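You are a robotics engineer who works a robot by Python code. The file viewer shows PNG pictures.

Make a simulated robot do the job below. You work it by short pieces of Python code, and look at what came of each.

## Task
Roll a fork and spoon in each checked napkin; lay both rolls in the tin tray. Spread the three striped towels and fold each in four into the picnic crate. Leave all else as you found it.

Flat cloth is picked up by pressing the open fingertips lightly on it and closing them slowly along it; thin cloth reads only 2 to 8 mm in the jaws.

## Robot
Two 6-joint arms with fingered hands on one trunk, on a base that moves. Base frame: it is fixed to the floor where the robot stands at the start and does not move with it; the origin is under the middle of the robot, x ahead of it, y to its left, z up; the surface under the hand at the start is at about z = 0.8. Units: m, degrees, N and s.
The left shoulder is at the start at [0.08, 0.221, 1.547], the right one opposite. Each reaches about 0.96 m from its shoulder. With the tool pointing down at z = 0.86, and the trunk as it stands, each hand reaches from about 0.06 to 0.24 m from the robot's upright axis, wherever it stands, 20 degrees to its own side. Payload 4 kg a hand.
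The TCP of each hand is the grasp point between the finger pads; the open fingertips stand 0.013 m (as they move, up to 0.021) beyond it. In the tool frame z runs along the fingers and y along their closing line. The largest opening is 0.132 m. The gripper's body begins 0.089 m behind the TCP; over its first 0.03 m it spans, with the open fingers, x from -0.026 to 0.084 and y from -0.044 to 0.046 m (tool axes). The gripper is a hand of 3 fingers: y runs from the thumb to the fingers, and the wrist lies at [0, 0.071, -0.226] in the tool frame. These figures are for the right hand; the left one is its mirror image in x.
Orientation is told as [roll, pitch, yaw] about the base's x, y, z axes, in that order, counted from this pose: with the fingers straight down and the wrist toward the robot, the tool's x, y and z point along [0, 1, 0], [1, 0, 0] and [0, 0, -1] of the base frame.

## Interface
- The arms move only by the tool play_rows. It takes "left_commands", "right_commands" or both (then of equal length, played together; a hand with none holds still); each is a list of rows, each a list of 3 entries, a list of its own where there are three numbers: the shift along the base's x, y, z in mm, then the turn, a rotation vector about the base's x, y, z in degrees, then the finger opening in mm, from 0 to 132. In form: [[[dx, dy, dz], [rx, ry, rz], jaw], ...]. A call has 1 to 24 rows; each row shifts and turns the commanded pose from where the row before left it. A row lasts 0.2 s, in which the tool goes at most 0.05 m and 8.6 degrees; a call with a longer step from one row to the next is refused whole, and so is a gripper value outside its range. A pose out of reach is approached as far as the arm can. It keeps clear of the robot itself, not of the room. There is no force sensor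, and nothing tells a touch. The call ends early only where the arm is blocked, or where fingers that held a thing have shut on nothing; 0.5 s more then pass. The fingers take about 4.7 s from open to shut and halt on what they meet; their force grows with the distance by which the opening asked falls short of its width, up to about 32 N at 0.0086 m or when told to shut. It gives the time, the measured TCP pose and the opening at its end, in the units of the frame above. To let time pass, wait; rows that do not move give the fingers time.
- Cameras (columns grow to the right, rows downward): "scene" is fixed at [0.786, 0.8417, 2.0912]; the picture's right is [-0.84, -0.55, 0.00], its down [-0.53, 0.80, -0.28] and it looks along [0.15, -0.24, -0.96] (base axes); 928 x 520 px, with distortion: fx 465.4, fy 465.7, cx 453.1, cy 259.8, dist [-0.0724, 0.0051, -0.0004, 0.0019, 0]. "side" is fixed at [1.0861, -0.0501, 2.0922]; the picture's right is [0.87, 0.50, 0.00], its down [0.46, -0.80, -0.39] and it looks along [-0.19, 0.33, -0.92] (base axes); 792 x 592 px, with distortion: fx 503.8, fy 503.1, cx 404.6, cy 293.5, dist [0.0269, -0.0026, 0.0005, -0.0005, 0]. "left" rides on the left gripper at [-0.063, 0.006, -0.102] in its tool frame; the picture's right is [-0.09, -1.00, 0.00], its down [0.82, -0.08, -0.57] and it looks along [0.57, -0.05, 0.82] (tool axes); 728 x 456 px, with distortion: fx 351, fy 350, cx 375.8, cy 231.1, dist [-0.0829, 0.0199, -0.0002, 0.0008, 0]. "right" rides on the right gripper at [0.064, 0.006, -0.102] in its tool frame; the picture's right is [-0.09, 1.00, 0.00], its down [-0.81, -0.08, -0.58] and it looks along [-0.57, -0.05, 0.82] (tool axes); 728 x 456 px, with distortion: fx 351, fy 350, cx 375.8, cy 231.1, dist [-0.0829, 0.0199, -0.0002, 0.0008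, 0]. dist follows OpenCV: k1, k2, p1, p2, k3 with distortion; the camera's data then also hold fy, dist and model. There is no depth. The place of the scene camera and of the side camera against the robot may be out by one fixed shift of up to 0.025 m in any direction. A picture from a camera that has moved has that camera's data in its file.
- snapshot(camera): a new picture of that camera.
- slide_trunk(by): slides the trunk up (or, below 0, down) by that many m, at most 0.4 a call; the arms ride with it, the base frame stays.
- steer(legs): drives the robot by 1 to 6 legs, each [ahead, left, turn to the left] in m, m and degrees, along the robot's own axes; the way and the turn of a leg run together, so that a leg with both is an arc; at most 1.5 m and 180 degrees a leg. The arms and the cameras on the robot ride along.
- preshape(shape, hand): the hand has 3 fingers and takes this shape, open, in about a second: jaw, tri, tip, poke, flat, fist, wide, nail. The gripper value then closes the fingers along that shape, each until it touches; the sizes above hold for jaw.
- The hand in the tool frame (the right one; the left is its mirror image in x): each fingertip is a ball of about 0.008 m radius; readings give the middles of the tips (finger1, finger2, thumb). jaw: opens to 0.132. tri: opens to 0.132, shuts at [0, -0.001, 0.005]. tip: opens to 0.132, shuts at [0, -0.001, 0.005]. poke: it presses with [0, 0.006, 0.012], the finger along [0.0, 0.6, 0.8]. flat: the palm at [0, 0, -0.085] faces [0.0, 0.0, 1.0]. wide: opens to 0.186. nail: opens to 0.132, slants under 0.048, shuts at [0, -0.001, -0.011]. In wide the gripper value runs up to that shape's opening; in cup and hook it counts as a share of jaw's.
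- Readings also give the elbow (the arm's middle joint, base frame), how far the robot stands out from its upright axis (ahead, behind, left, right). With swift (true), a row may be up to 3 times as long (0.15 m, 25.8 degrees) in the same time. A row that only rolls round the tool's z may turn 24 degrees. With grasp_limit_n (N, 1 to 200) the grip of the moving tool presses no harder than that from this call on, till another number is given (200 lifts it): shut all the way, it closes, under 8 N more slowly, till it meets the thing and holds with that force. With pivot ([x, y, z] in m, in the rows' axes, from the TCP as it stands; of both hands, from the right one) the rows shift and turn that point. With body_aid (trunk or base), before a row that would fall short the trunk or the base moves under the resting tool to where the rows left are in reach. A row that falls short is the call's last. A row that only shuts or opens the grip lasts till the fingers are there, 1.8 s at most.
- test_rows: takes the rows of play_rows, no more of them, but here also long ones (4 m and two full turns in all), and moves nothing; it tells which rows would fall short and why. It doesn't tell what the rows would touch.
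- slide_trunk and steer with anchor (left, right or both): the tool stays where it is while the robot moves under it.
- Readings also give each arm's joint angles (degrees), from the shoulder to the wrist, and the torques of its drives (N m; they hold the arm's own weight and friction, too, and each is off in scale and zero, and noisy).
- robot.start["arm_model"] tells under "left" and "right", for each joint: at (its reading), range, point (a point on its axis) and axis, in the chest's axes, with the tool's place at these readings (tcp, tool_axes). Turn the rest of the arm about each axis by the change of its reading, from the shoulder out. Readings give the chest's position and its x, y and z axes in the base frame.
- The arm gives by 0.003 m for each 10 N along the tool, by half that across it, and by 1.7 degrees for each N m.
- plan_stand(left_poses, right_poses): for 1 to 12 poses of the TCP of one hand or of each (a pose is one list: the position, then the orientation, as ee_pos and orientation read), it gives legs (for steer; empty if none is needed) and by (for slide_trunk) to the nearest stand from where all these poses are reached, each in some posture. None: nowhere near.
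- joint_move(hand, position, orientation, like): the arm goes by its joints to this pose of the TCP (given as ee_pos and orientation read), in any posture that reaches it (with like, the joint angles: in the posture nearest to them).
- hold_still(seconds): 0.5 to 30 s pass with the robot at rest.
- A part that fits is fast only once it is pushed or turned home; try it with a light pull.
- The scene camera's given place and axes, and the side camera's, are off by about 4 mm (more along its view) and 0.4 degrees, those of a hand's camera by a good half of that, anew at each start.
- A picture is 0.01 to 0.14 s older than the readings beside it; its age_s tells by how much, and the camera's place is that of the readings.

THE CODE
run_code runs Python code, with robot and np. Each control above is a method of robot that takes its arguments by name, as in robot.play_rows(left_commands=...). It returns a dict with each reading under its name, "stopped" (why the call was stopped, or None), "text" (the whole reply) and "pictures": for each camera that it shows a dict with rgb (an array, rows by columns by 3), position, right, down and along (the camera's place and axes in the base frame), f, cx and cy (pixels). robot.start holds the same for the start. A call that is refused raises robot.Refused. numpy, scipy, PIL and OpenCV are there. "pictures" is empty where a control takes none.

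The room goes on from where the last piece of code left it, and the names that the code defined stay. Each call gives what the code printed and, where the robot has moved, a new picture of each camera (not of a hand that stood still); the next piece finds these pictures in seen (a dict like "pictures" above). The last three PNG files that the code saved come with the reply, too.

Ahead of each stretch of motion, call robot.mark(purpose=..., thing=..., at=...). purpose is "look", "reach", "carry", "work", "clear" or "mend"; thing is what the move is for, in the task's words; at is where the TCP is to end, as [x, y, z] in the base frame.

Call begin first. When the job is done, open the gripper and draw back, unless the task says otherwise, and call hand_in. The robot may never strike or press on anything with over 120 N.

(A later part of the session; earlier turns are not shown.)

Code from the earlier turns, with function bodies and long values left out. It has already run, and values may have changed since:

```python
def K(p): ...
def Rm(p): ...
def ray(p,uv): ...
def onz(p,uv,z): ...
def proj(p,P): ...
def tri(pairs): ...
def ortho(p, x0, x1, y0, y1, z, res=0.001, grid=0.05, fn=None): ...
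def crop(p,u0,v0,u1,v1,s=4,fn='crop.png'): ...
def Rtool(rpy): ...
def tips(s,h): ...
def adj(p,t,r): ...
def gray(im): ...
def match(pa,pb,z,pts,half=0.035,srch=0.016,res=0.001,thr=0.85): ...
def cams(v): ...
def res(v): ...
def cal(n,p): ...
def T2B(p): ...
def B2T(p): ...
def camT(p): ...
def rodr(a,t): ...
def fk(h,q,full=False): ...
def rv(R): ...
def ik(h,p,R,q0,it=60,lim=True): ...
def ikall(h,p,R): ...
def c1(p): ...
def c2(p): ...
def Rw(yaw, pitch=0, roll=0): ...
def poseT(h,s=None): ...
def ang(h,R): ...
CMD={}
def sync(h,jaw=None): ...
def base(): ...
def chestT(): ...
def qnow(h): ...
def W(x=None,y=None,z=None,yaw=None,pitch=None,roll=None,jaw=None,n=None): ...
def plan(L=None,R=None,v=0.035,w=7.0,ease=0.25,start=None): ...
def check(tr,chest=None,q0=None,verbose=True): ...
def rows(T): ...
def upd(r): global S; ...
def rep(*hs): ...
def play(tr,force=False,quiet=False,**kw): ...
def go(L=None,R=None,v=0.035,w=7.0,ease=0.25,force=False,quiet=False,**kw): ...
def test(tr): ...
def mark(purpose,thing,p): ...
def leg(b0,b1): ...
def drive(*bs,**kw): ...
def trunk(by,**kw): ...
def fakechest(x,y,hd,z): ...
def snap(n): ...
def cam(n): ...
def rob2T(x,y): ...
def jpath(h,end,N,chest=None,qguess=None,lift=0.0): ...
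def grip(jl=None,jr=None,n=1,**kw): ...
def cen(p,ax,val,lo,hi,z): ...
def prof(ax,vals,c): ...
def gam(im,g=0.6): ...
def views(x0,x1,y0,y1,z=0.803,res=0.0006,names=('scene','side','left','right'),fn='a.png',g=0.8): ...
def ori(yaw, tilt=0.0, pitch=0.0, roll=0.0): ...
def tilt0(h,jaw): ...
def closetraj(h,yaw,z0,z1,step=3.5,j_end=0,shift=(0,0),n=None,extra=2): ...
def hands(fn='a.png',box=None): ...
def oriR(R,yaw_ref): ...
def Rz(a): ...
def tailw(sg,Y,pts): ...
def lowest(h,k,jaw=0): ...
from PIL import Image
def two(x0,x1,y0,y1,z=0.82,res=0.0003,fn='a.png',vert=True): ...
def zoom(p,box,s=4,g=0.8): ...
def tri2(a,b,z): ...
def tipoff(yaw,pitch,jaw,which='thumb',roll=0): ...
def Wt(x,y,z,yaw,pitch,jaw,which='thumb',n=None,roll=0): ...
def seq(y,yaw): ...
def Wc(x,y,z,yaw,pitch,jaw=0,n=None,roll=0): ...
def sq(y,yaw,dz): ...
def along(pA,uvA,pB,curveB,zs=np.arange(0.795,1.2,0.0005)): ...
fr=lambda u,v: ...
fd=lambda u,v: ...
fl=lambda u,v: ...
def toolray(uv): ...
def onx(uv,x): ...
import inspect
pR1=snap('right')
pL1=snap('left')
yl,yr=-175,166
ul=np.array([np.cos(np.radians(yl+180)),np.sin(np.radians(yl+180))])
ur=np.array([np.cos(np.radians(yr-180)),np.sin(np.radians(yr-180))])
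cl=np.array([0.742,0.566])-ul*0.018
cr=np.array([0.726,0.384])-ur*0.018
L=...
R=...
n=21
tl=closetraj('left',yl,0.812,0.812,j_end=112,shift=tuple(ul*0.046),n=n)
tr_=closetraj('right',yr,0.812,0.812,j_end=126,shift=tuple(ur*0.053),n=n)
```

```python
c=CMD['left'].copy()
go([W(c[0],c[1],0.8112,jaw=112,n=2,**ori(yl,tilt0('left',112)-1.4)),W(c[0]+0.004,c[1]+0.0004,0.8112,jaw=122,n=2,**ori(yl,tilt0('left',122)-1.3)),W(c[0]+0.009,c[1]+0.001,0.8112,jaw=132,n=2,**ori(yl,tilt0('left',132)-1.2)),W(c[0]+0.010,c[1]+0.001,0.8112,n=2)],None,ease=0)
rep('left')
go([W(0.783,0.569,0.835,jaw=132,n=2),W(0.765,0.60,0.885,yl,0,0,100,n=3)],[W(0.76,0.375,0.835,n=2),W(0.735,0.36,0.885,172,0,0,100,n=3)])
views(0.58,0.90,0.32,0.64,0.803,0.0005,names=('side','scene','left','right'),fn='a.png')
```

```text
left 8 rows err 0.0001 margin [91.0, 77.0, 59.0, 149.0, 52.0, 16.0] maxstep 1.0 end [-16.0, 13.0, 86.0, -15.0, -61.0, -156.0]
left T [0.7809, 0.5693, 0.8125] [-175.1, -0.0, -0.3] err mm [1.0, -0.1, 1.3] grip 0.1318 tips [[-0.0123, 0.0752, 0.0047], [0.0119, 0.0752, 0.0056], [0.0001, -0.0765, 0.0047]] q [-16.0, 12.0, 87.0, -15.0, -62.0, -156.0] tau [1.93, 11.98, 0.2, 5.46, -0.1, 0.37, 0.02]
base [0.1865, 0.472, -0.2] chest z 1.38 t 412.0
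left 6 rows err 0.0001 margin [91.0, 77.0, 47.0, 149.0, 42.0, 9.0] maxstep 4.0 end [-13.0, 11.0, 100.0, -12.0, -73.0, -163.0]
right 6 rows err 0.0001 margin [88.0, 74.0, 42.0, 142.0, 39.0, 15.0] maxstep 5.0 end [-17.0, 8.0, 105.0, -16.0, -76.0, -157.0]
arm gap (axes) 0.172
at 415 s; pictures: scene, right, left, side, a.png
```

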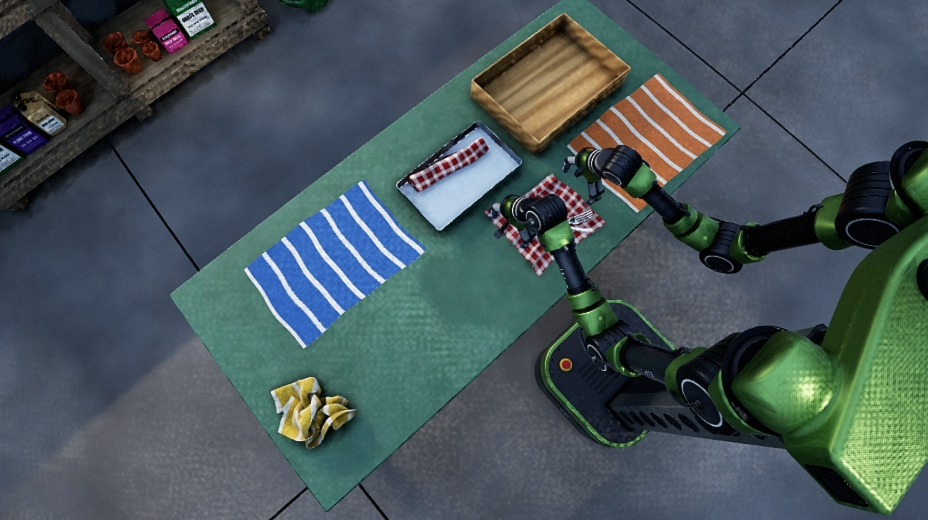

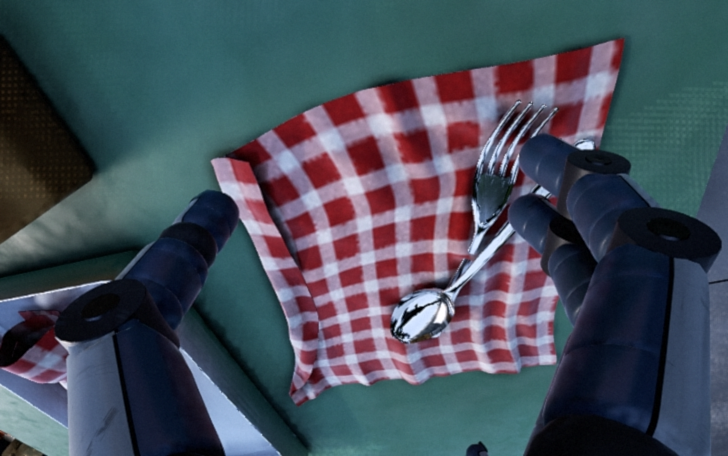

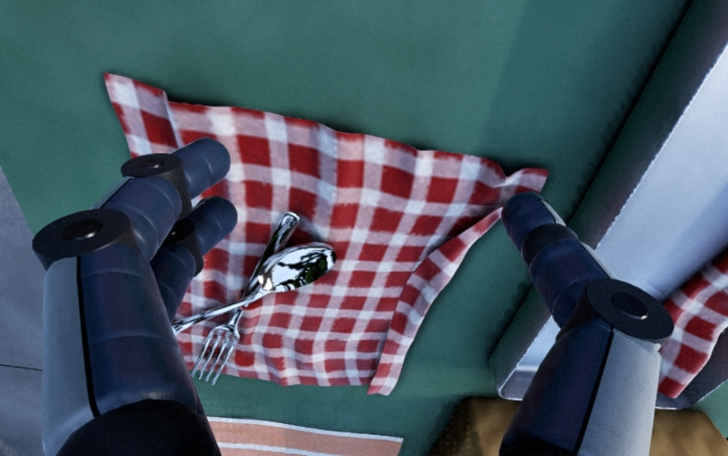

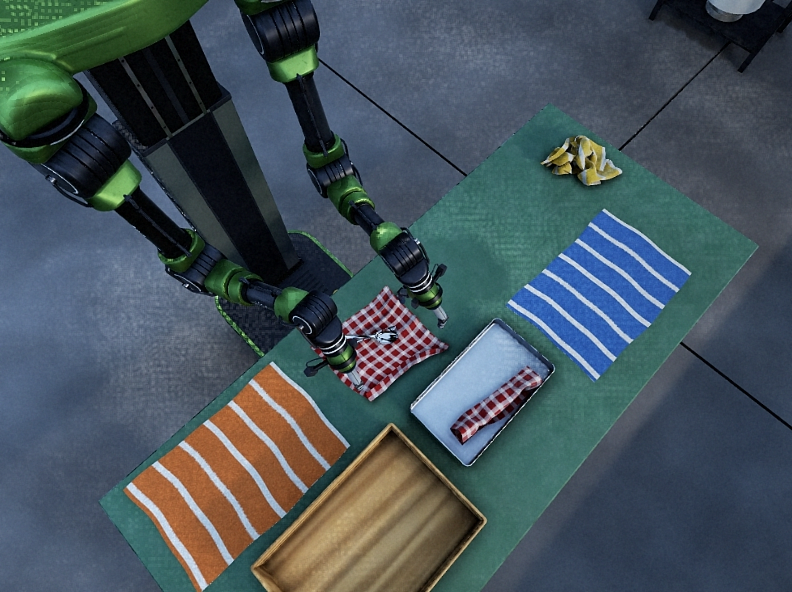

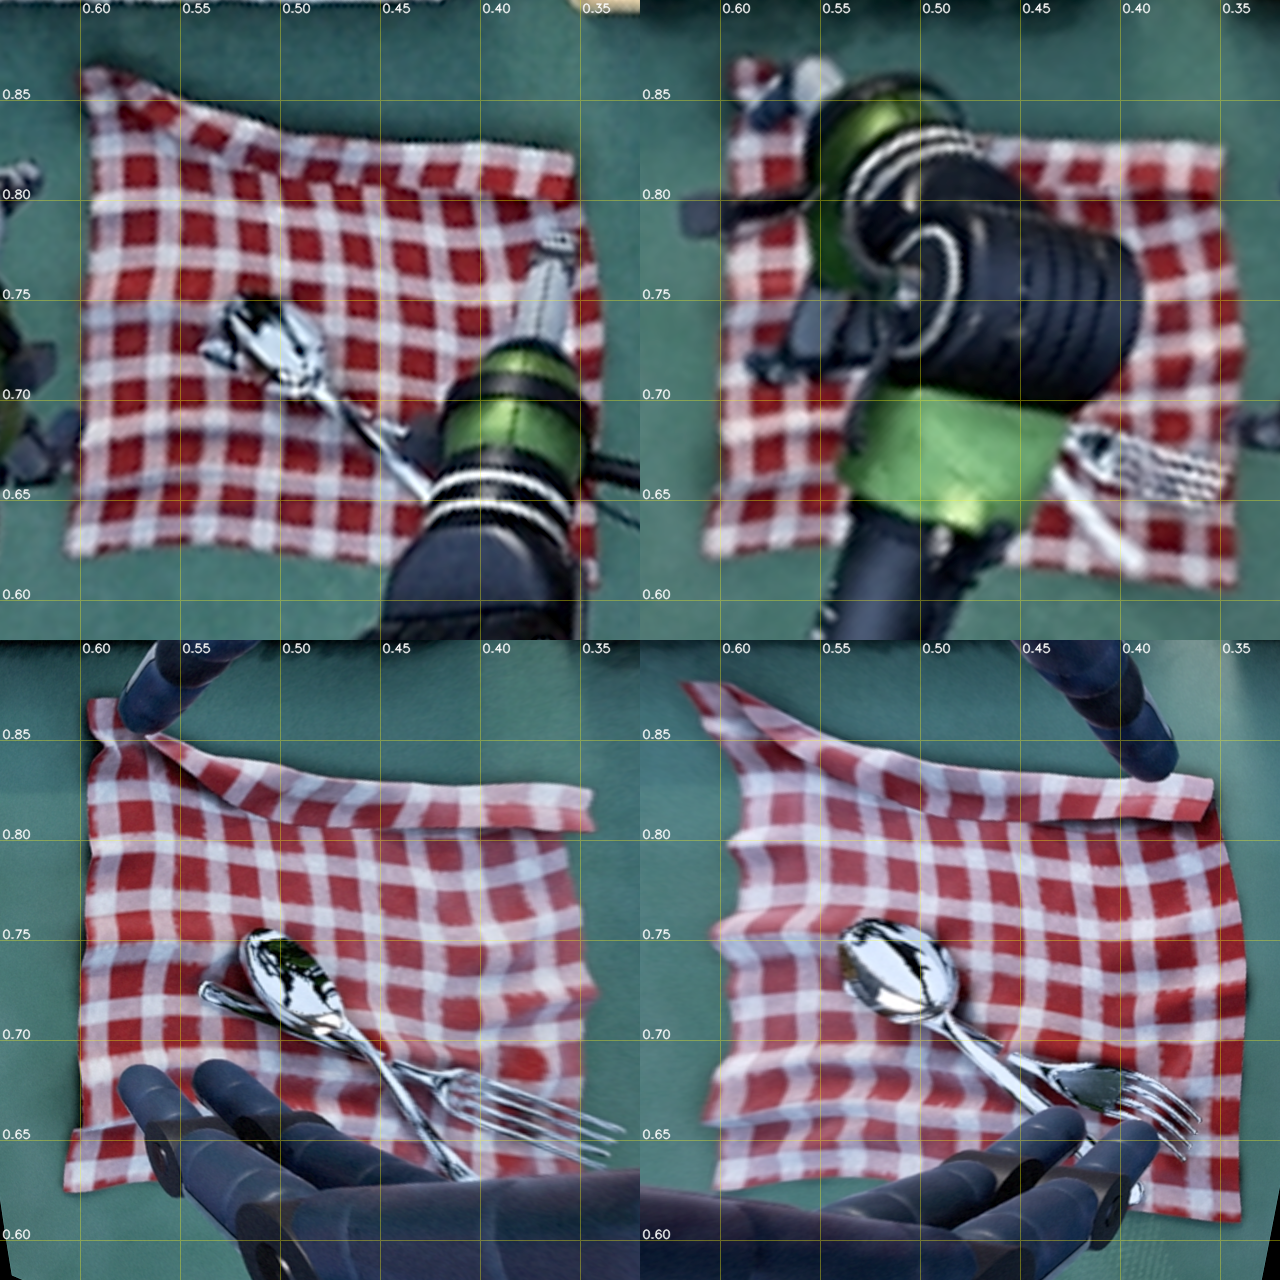

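```python
pL1=snap('left');pR1=snap('right')
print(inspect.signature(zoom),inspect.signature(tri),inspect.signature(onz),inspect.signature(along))
ims=[]
for z in (0.808,0.814):
    ims.append(np.hstack([gam(ortho(p,0.60,0.77,0.34,0.56,z,0.0003,0.02),0.8) for p in (pL1,pR1)]))
Image.fromarray(np.vstack(ims)).save('a.png')
Image.fromarray(np.hstack([np.asarray(Image.fromarray(gam(pL1['rgb'])[195:395,160:360]).resize((800,800),Image.LANCZOS)),np.asarray(Image.fromarray(gam(pR1['rgb'])[90:350,370:600]).resize((708,800),Image.LANCZOS))])).save('b.png')
```

```text
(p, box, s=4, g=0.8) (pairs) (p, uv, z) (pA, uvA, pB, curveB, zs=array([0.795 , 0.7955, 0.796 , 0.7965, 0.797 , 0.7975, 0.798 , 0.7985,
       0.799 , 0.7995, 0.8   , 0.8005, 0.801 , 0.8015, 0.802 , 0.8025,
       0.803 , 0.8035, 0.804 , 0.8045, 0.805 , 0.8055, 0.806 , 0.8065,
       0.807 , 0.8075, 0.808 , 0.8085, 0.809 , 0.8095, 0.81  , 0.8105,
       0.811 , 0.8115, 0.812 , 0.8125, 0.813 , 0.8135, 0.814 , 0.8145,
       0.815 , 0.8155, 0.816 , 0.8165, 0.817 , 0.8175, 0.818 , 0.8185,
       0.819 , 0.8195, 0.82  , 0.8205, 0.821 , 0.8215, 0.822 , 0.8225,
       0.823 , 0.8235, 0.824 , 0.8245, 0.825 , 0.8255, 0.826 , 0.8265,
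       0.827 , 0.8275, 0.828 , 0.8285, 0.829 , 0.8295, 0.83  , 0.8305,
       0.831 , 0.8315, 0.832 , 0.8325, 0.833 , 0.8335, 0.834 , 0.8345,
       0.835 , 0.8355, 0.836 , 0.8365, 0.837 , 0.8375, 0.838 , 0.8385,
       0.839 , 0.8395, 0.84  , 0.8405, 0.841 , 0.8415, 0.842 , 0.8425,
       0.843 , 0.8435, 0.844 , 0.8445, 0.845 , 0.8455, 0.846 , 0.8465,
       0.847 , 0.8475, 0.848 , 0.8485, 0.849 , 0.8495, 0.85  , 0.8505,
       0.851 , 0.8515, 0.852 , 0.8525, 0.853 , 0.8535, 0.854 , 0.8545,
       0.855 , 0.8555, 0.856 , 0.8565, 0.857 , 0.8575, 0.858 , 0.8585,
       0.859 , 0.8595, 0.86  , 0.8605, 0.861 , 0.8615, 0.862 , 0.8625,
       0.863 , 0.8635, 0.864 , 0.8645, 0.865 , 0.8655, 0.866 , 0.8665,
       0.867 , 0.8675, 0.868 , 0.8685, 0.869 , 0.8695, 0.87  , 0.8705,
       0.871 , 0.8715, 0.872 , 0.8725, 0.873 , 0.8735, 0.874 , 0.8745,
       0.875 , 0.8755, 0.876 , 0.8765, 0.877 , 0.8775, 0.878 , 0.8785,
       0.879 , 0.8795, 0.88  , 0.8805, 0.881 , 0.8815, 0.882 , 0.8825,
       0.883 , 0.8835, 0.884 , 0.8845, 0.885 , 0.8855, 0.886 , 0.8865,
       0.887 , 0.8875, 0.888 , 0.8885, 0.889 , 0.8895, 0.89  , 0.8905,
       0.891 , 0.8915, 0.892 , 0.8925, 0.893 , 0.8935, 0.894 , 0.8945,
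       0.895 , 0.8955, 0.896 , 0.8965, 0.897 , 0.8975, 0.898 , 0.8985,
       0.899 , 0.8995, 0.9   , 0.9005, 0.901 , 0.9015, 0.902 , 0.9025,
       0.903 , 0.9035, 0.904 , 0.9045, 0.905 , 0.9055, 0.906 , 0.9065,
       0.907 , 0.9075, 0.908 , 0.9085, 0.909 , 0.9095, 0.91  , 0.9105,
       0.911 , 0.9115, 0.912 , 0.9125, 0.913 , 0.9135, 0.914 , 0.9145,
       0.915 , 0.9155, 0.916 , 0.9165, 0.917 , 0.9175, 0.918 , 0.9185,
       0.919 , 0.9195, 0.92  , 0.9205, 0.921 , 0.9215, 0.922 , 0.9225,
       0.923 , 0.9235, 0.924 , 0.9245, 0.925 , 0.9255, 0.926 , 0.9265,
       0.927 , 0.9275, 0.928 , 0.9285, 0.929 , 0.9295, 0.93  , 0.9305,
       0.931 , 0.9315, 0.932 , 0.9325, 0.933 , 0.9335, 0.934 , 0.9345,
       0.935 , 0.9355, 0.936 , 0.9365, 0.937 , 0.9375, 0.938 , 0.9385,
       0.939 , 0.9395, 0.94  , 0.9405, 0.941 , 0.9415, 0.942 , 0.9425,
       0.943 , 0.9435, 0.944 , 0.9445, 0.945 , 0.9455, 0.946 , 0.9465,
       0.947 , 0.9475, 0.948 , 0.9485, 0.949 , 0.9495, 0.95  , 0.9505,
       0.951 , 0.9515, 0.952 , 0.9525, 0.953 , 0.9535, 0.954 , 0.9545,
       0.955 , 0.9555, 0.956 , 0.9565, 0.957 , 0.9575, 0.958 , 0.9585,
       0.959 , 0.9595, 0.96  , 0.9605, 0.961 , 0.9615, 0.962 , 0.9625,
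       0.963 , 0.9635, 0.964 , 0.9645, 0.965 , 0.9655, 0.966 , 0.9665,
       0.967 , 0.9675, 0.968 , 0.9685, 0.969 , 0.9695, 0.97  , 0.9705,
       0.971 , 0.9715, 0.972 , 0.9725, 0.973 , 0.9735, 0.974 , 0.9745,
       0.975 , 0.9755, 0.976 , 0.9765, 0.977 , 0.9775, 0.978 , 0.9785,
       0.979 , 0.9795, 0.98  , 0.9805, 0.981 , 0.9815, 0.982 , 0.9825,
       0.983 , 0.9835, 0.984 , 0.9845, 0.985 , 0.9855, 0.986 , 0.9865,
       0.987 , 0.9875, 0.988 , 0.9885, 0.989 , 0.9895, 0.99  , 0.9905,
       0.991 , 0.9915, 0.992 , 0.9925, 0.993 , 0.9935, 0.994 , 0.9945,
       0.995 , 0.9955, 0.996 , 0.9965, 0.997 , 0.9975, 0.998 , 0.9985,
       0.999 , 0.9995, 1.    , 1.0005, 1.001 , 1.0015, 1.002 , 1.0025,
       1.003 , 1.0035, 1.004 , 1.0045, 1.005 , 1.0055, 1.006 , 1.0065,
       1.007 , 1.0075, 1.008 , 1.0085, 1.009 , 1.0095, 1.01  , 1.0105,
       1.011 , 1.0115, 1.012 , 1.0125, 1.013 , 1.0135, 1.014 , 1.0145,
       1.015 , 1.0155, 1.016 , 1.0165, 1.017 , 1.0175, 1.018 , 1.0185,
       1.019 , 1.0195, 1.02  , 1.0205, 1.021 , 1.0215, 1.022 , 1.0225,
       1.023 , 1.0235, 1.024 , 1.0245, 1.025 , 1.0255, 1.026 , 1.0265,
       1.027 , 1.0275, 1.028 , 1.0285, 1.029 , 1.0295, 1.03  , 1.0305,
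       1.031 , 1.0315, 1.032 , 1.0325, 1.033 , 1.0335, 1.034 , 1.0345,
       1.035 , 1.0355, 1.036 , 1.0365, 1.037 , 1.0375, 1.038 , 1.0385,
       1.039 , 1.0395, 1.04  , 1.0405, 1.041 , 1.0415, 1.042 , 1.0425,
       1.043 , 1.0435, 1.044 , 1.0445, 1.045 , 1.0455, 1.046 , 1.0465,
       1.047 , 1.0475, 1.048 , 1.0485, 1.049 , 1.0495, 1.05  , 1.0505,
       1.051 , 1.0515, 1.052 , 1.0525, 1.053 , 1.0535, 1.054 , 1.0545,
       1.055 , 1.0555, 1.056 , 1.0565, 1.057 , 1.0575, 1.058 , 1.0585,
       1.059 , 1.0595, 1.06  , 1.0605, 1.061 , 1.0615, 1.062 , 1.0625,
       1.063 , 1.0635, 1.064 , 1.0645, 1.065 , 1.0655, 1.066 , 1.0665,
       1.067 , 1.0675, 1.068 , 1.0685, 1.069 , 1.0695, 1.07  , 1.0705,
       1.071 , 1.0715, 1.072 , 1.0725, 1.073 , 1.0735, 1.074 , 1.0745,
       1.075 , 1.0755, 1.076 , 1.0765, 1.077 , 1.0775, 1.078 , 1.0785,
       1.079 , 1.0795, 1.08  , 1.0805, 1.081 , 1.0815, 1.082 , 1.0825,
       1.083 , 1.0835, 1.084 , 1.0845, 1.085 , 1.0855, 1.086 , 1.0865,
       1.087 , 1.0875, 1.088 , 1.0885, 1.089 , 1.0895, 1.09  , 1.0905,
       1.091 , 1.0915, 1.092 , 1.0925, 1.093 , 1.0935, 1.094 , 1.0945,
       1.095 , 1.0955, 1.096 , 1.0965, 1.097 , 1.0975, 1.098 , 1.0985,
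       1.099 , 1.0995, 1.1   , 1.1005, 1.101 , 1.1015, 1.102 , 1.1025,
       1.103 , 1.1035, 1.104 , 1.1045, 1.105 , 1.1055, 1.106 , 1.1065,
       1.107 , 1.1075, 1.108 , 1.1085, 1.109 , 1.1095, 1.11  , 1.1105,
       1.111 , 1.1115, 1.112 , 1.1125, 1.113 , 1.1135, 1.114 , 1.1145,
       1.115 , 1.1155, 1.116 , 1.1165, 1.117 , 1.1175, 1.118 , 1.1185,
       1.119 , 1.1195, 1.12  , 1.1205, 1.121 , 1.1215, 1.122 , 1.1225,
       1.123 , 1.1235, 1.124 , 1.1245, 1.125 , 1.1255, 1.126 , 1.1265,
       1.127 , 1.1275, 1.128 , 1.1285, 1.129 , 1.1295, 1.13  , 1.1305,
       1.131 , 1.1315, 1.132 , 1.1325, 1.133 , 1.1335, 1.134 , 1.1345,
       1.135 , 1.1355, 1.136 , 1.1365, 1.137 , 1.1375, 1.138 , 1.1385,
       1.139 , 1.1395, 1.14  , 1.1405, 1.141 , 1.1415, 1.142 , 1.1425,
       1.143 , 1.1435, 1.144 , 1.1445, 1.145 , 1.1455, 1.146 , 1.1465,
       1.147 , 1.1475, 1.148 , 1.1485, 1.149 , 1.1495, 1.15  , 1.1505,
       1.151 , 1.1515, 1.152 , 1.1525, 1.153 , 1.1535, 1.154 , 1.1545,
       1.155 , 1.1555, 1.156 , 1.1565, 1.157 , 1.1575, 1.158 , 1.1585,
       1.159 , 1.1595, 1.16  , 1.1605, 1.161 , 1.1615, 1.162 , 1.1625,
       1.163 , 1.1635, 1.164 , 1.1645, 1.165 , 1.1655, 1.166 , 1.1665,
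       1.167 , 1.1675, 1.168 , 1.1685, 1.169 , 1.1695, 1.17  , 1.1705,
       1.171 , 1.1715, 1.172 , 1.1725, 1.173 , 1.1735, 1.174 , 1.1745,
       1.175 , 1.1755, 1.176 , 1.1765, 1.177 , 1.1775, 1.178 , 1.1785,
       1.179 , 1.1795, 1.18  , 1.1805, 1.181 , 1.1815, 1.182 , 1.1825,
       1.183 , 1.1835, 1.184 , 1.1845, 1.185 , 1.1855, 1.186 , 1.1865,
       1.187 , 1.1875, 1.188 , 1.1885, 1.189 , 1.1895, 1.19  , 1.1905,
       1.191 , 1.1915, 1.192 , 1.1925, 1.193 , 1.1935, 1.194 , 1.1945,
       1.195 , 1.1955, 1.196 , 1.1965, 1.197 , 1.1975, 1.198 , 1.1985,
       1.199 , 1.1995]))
at 415 s; pictures: a.png, b.png
```

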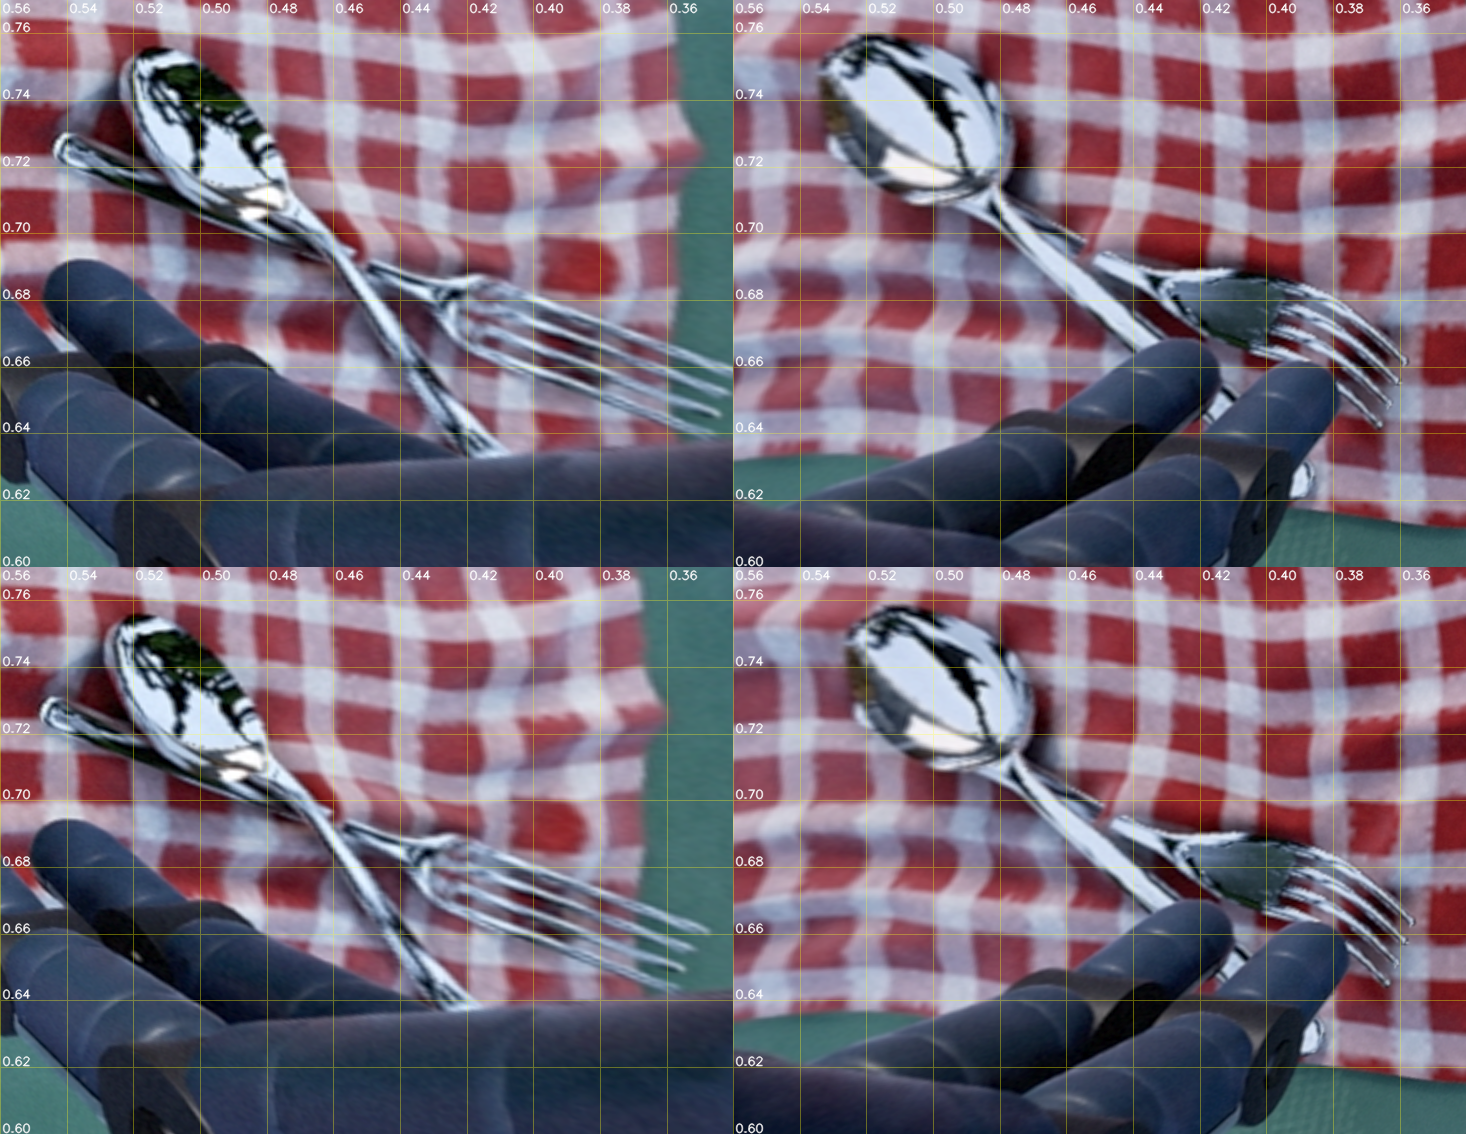

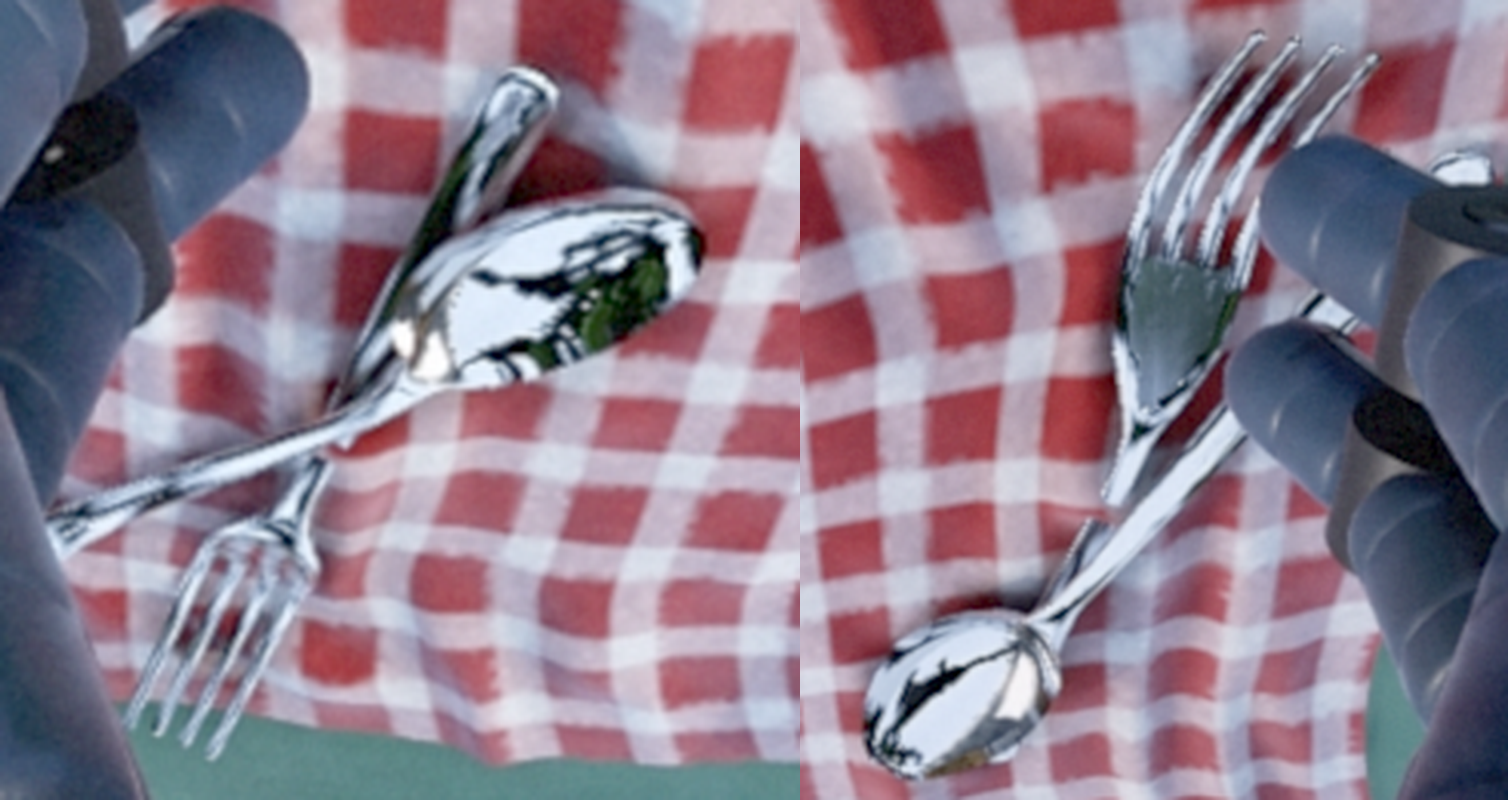

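```python
mark('mend','spoon',[0.697,0.4675,0.82])
L=[W(0.75,0.655,0.895,-178,0,0,60),W(0.73,0.70,0.90,-178,0,0,26,n=5)]
R=[W(0.715,0.42,0.885,153,0,0,60),W(0.697,0.4675,0.848,135.6,0,0,24,n=5)]
L[0]['v'][3]=-172;L[1]['v'][3]=-165
go(L,R)
robot.hold_still(seconds=0.5)
pR2=snap('right')
Image.fromarray(gam(pR2['rgb'])).save('b.png')
Image.fromarray(np.hstack([gam(ortho(pR2,0.64,0.77,0.41,0.55,z,0.0002,0.02),0.8) for z in (0.808,0.813)])).save('a.png')
rep('right')
```

```text
left 9 rows err 0.0001 margin [94.0, 71.0, 37.0, 152.0, 38.0, 5.0] maxstep 3.0 end [-1.0, 5.0, 110.0, -11.0, -77.0, -165.0]
right 9 rows err 0.0001 margin [72.0, 74.0, 42.0, 125.0, 20.0, 15.0] maxstep 10.0 end [-35.0, 14.0, 91.0, -39.0, -94.0, -107.0]
arm gap (axes) 0.172
right T [0.6969, 0.4681, 0.8475] [135.5, -0.1, -0.4] err mm [-0.1, 0.6, -0.5] grip 0.0242 tips [[0.0119, 0.0196, 0.0058], [-0.0117, 0.019, 0.0052], [-0.0003, -0.0209, 0.0041]] q [-36.0, 13.0, 92.0, -40.0, -95.0, -107.0] tau [-0.86, 4.53, 0.39, 8.87, -0.31, 0.31, -0.4]
base [0.1865, 0.472, -0.2] chest z 1.3799 t 417.8
at 418 s; pictures: scene, right, left, side, b.png, a.png
```

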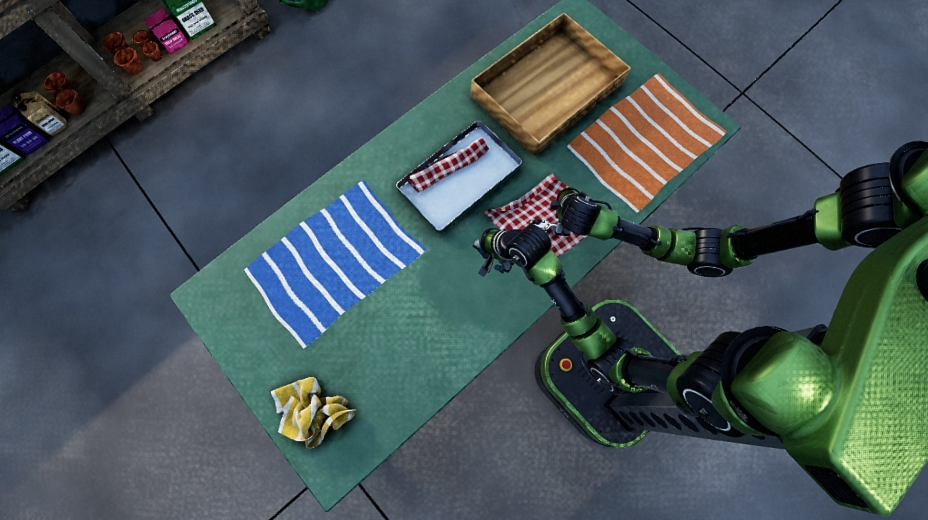

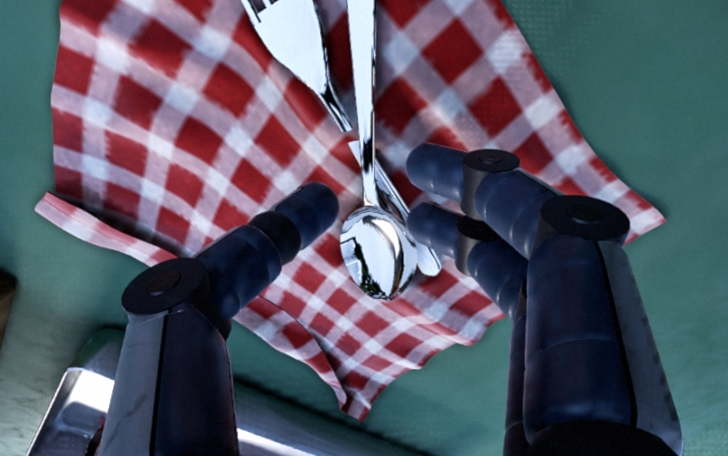

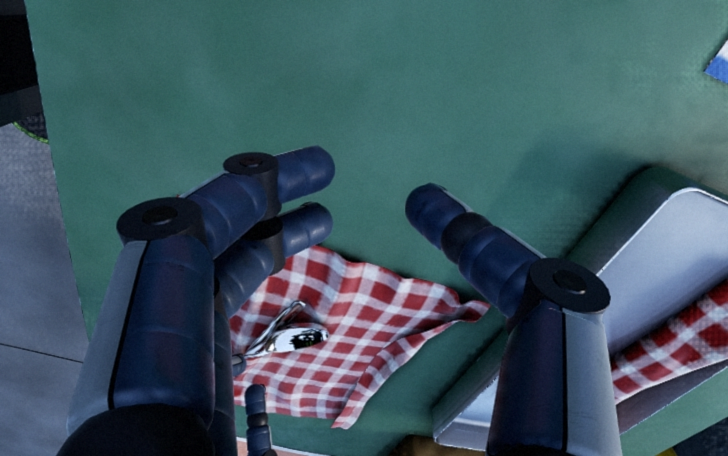

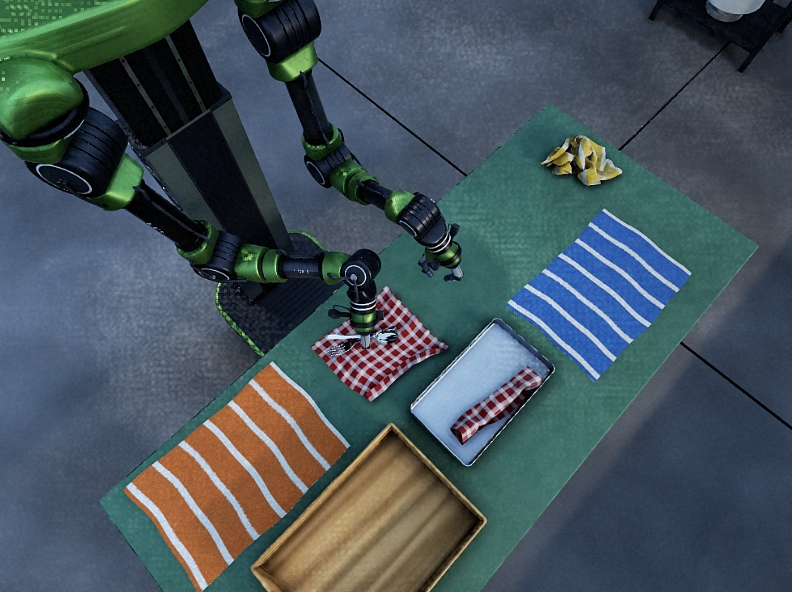

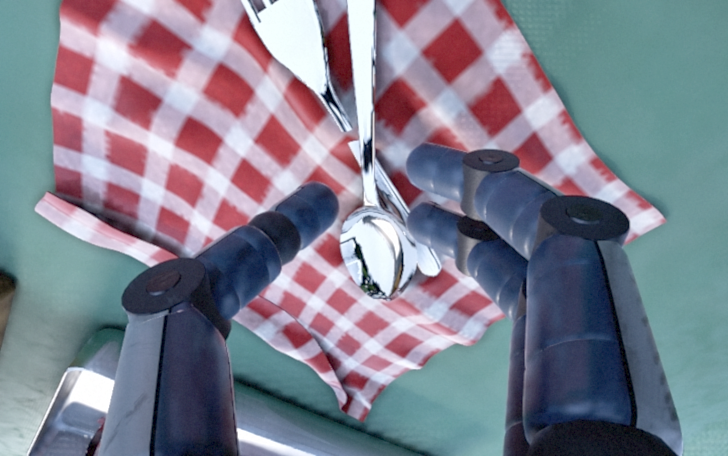

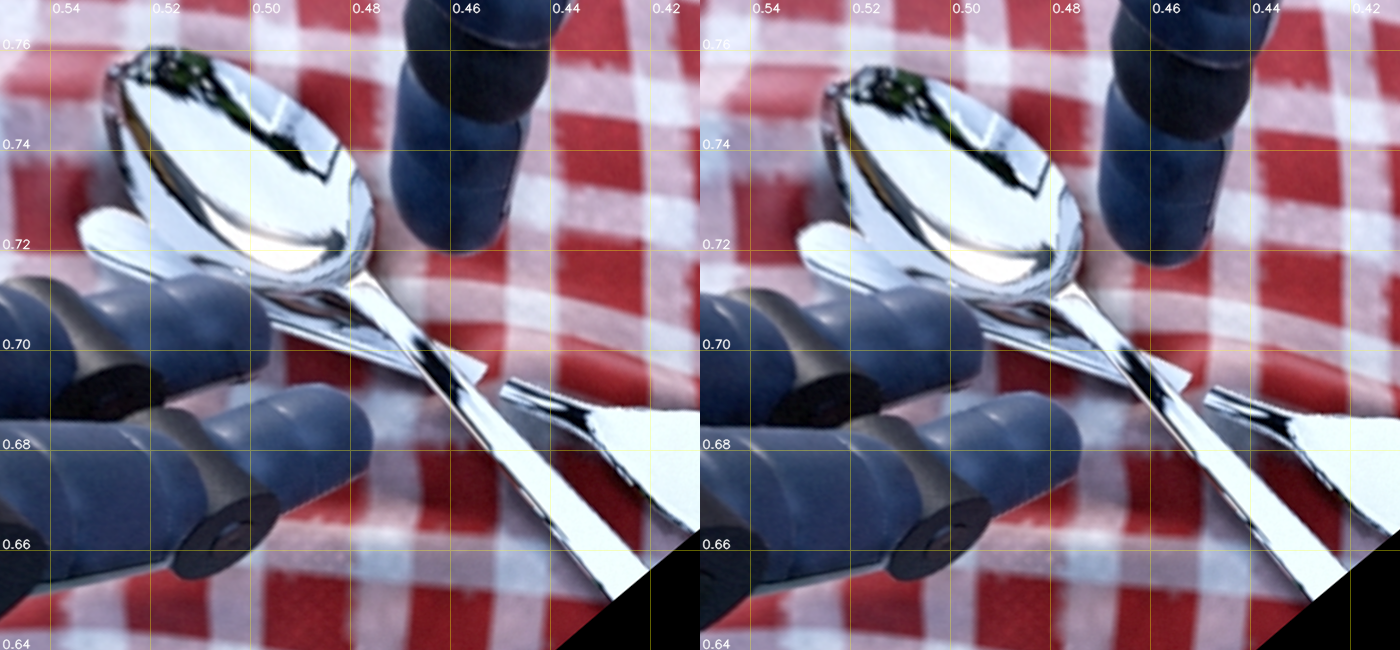

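```python
go(None,[W(0.6995,0.465,0.830,n=2),W(0.6995,0.465,0.8197,n=3)],quiet=True)
grip(None,0,grasp_limit_n=5.5)
grip(None,0)
rep('right')
go(None,[W(z=0.826,n=3),W(z=0.845,n=3)],quiet=True)
rep('right')
Image.fromarray(np.hstack([gam(snap('left')['rgb']),gam(snap('right')['rgb'])])).save('b.png')
```

```text
right T [0.6996, 0.4658, 0.8199] [135.5, -0.1, -0.4] err mm [0.1, 0.8, 0.2] grip 0.0039 tips [[0.0115, 0.0091, 0.0048], [-0.012, 0.0082, 0.0054], [0.0, -0.0112, 0.0024]] q [-35.0, 13.0, 87.0, -40.0, -91.0, -105.0] tau [-0.33, 4.87, 1.11, 8.19, -0.45, 0.19, -0.41]
base [0.1865, 0.472, -0.2] chest z 1.3799 t 421.5
right T [0.6993, 0.4652, 0.8441] [135.5, -0.1, -0.4] err mm [-0.2, 0.2, -0.9] grip 0.0035 tips [[0.0115, 0.0091, 0.0048], [-0.012, 0.0082, 0.0054], [0.0, -0.0112, 0.0024]] q [-35.0, 13.0, 91.0, -40.0, -94.0, -107.0] tau [-1.36, 6.21, 0.89, 8.8, -0.43, 0.18, -0.43]
base [0.1865, 0.472, -0.2] chest z 1.3799 t 423.5
at 423 s; pictures: scene, right, side, b.png
```

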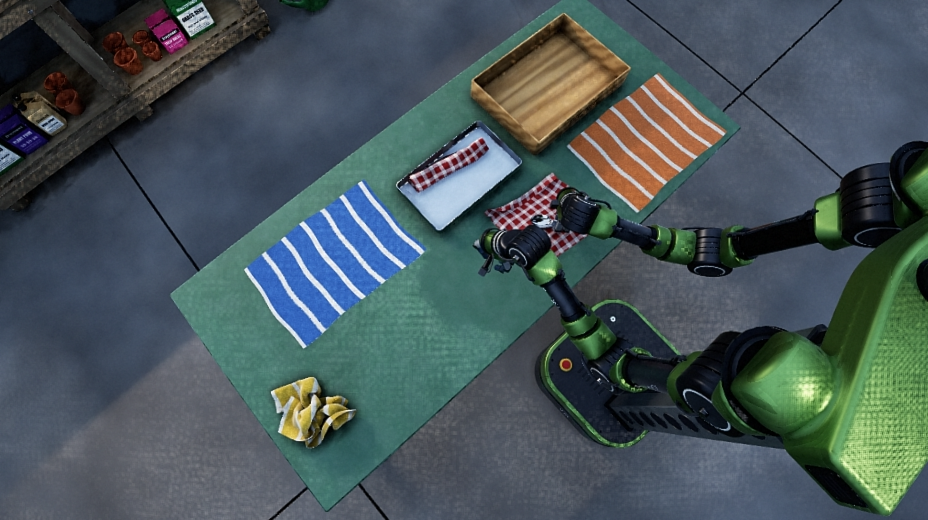

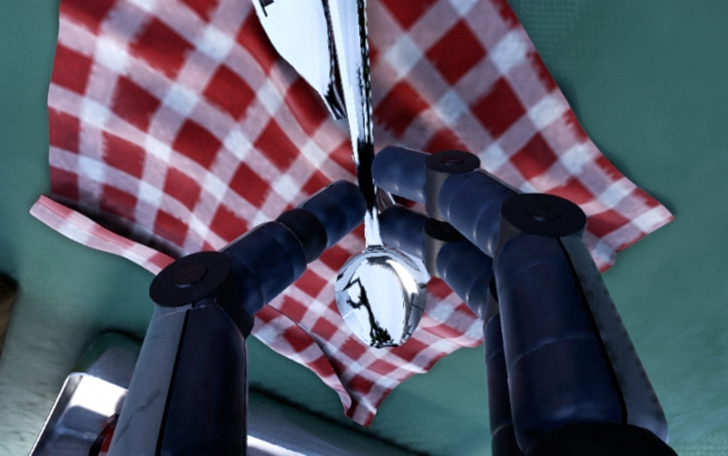

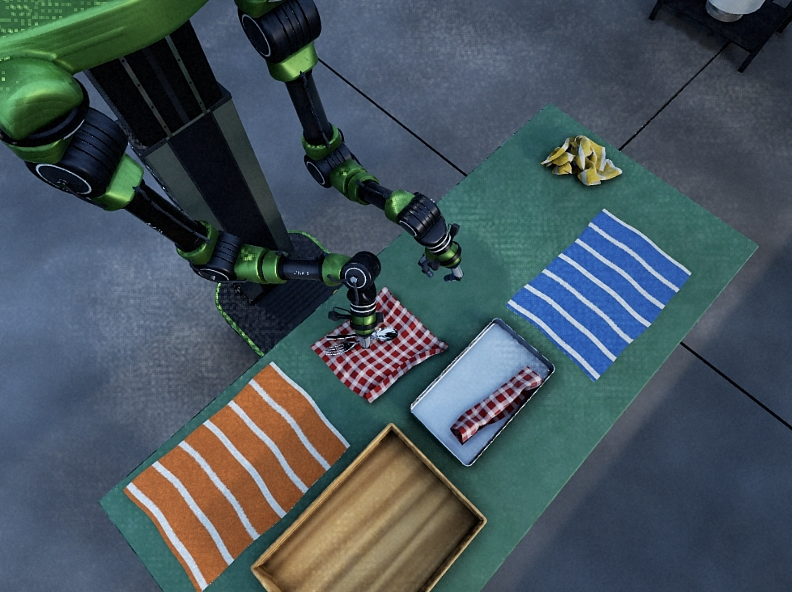

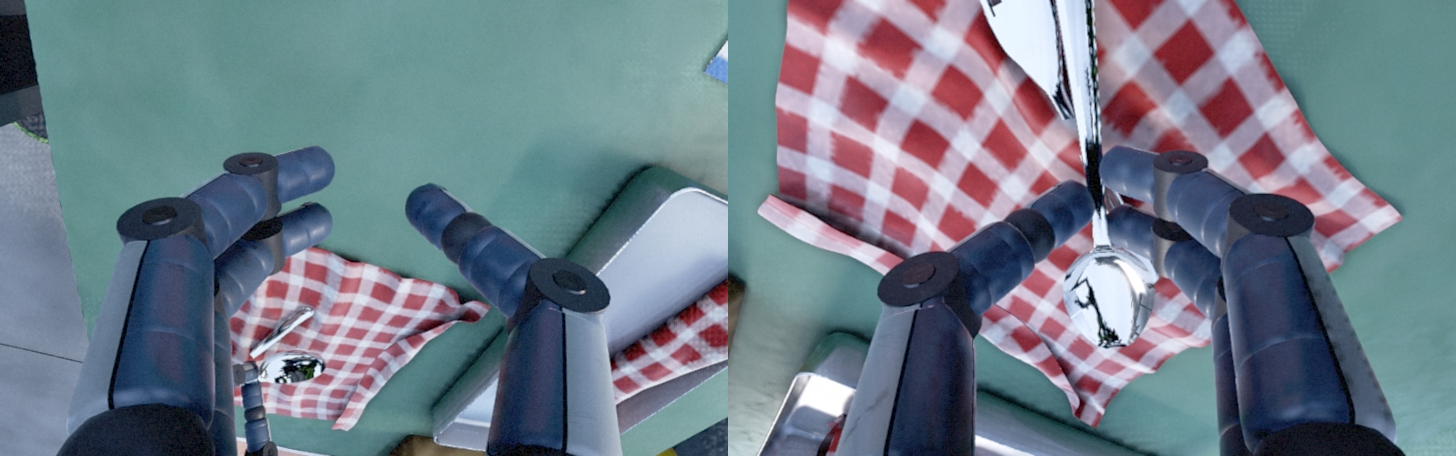

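```python
mark('mend','fork',[0.70,0.48,0.85])
L=[W(0.725,0.66,0.895,-170,0,0,26),W(0.715,0.57,0.875,-185,0,0,26),W(0.704,0.484,0.85,-200,0,0,26)]
R=[W(0.712,0.42,0.852,146,0,0,0),W(0.73,0.35,0.855,160,0,0,0),W(0.745,0.29,0.85,170,0,0,0)]
tr=plan(L,R,v=0.025,w=5)
check(tr)
```

```text
left 11 rows err 0.0089 margin [81.0, 70.0, 36.0, 153.0, 38.0, 0.0] maxstep 3.0 end [-26.0, 6.0, 101.0, -4.0, -67.0, -172.0]
right 11 rows err 0.0000 margin [72.0, 72.0, 45.0, 125.0, 21.0, 10.0] maxstep 7.0 end [-7.0, 6.0, 101.0, -12.0, -69.0, -162.0]
arm gap (axes) 0.176
at 423 s; pictures: none, as the robot has not moved
```

```python
L=[W(0.725,0.66,0.895,-168,0,0,26),W(0.715,0.57,0.875,-181,0,0,26),W(0.704,0.484,0.85,-194,0,0,26)]
go(L,R,v=0.025,w=5)
rep()
pL2=snap('left');pR2=snap('right')
Image.fromarray(np.hstack([gam(pL2['rgb']),gam(pR2['rgb'])])).save('b.png')
Image.fromarray(np.hstack([gam(ortho(p,0.63,0.76,0.34,0.56,0.808,0.0003,0.02),0.8) for p in (pL2,pR2)])).save('a.png')
```

```text
left 11 rows err 0.0001 margin [80.0, 70.0, 36.0, 152.0, 38.0, 6.0] maxstep 3.0 end [-27.0, 6.0, 101.0, -9.0, -68.0, -166.0]
right 11 rows err 0.0000 margin [72.0, 72.0, 45.0, 125.0, 21.0, 10.0] maxstep 7.0 end [-7.0, 6.0, 101.0, -12.0, -69.0, -162.0]
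arm gap (axes) 0.176
left T [0.7059, 0.4831, 0.8499] [-193.9, -0.0, 0.2] err mm [1.9, -0.9, -0.1] grip 0.0261 tips [[-0.0122, 0.0206, 0.0048], [0.0119, 0.0209, 0.0058], [0.0003, -0.022, 0.0039]] q [-27.0, 6.0, 101.0, -10.0, -68.0, -166.0] tau [2.14, 10.81, 0.41, 6.61, 0.11, 0.65, 0.14]
right T [0.7448, 0.2897, 0.8494] [169.8, -0.1, -0.1] err mm [-0.2, -0.3, -0.6] grip 0.0035 tips [[0.0115, 0.0091, 0.0048], [-0.012, 0.0082, 0.0054], [0.0, -0.0112, 0.0024]] q [-8.0, 5.0, 102.0, -12.0, -69.0, -162.0] tau [-0.39, 4.03, 1.09, 9.43, -0.15, 0.59, -0.36]
base [0.1865, 0.472, -0.2] chest z 1.3799 t 426.8
at 427 s; pictures: scene, right, left, side, b.png, a.png
```

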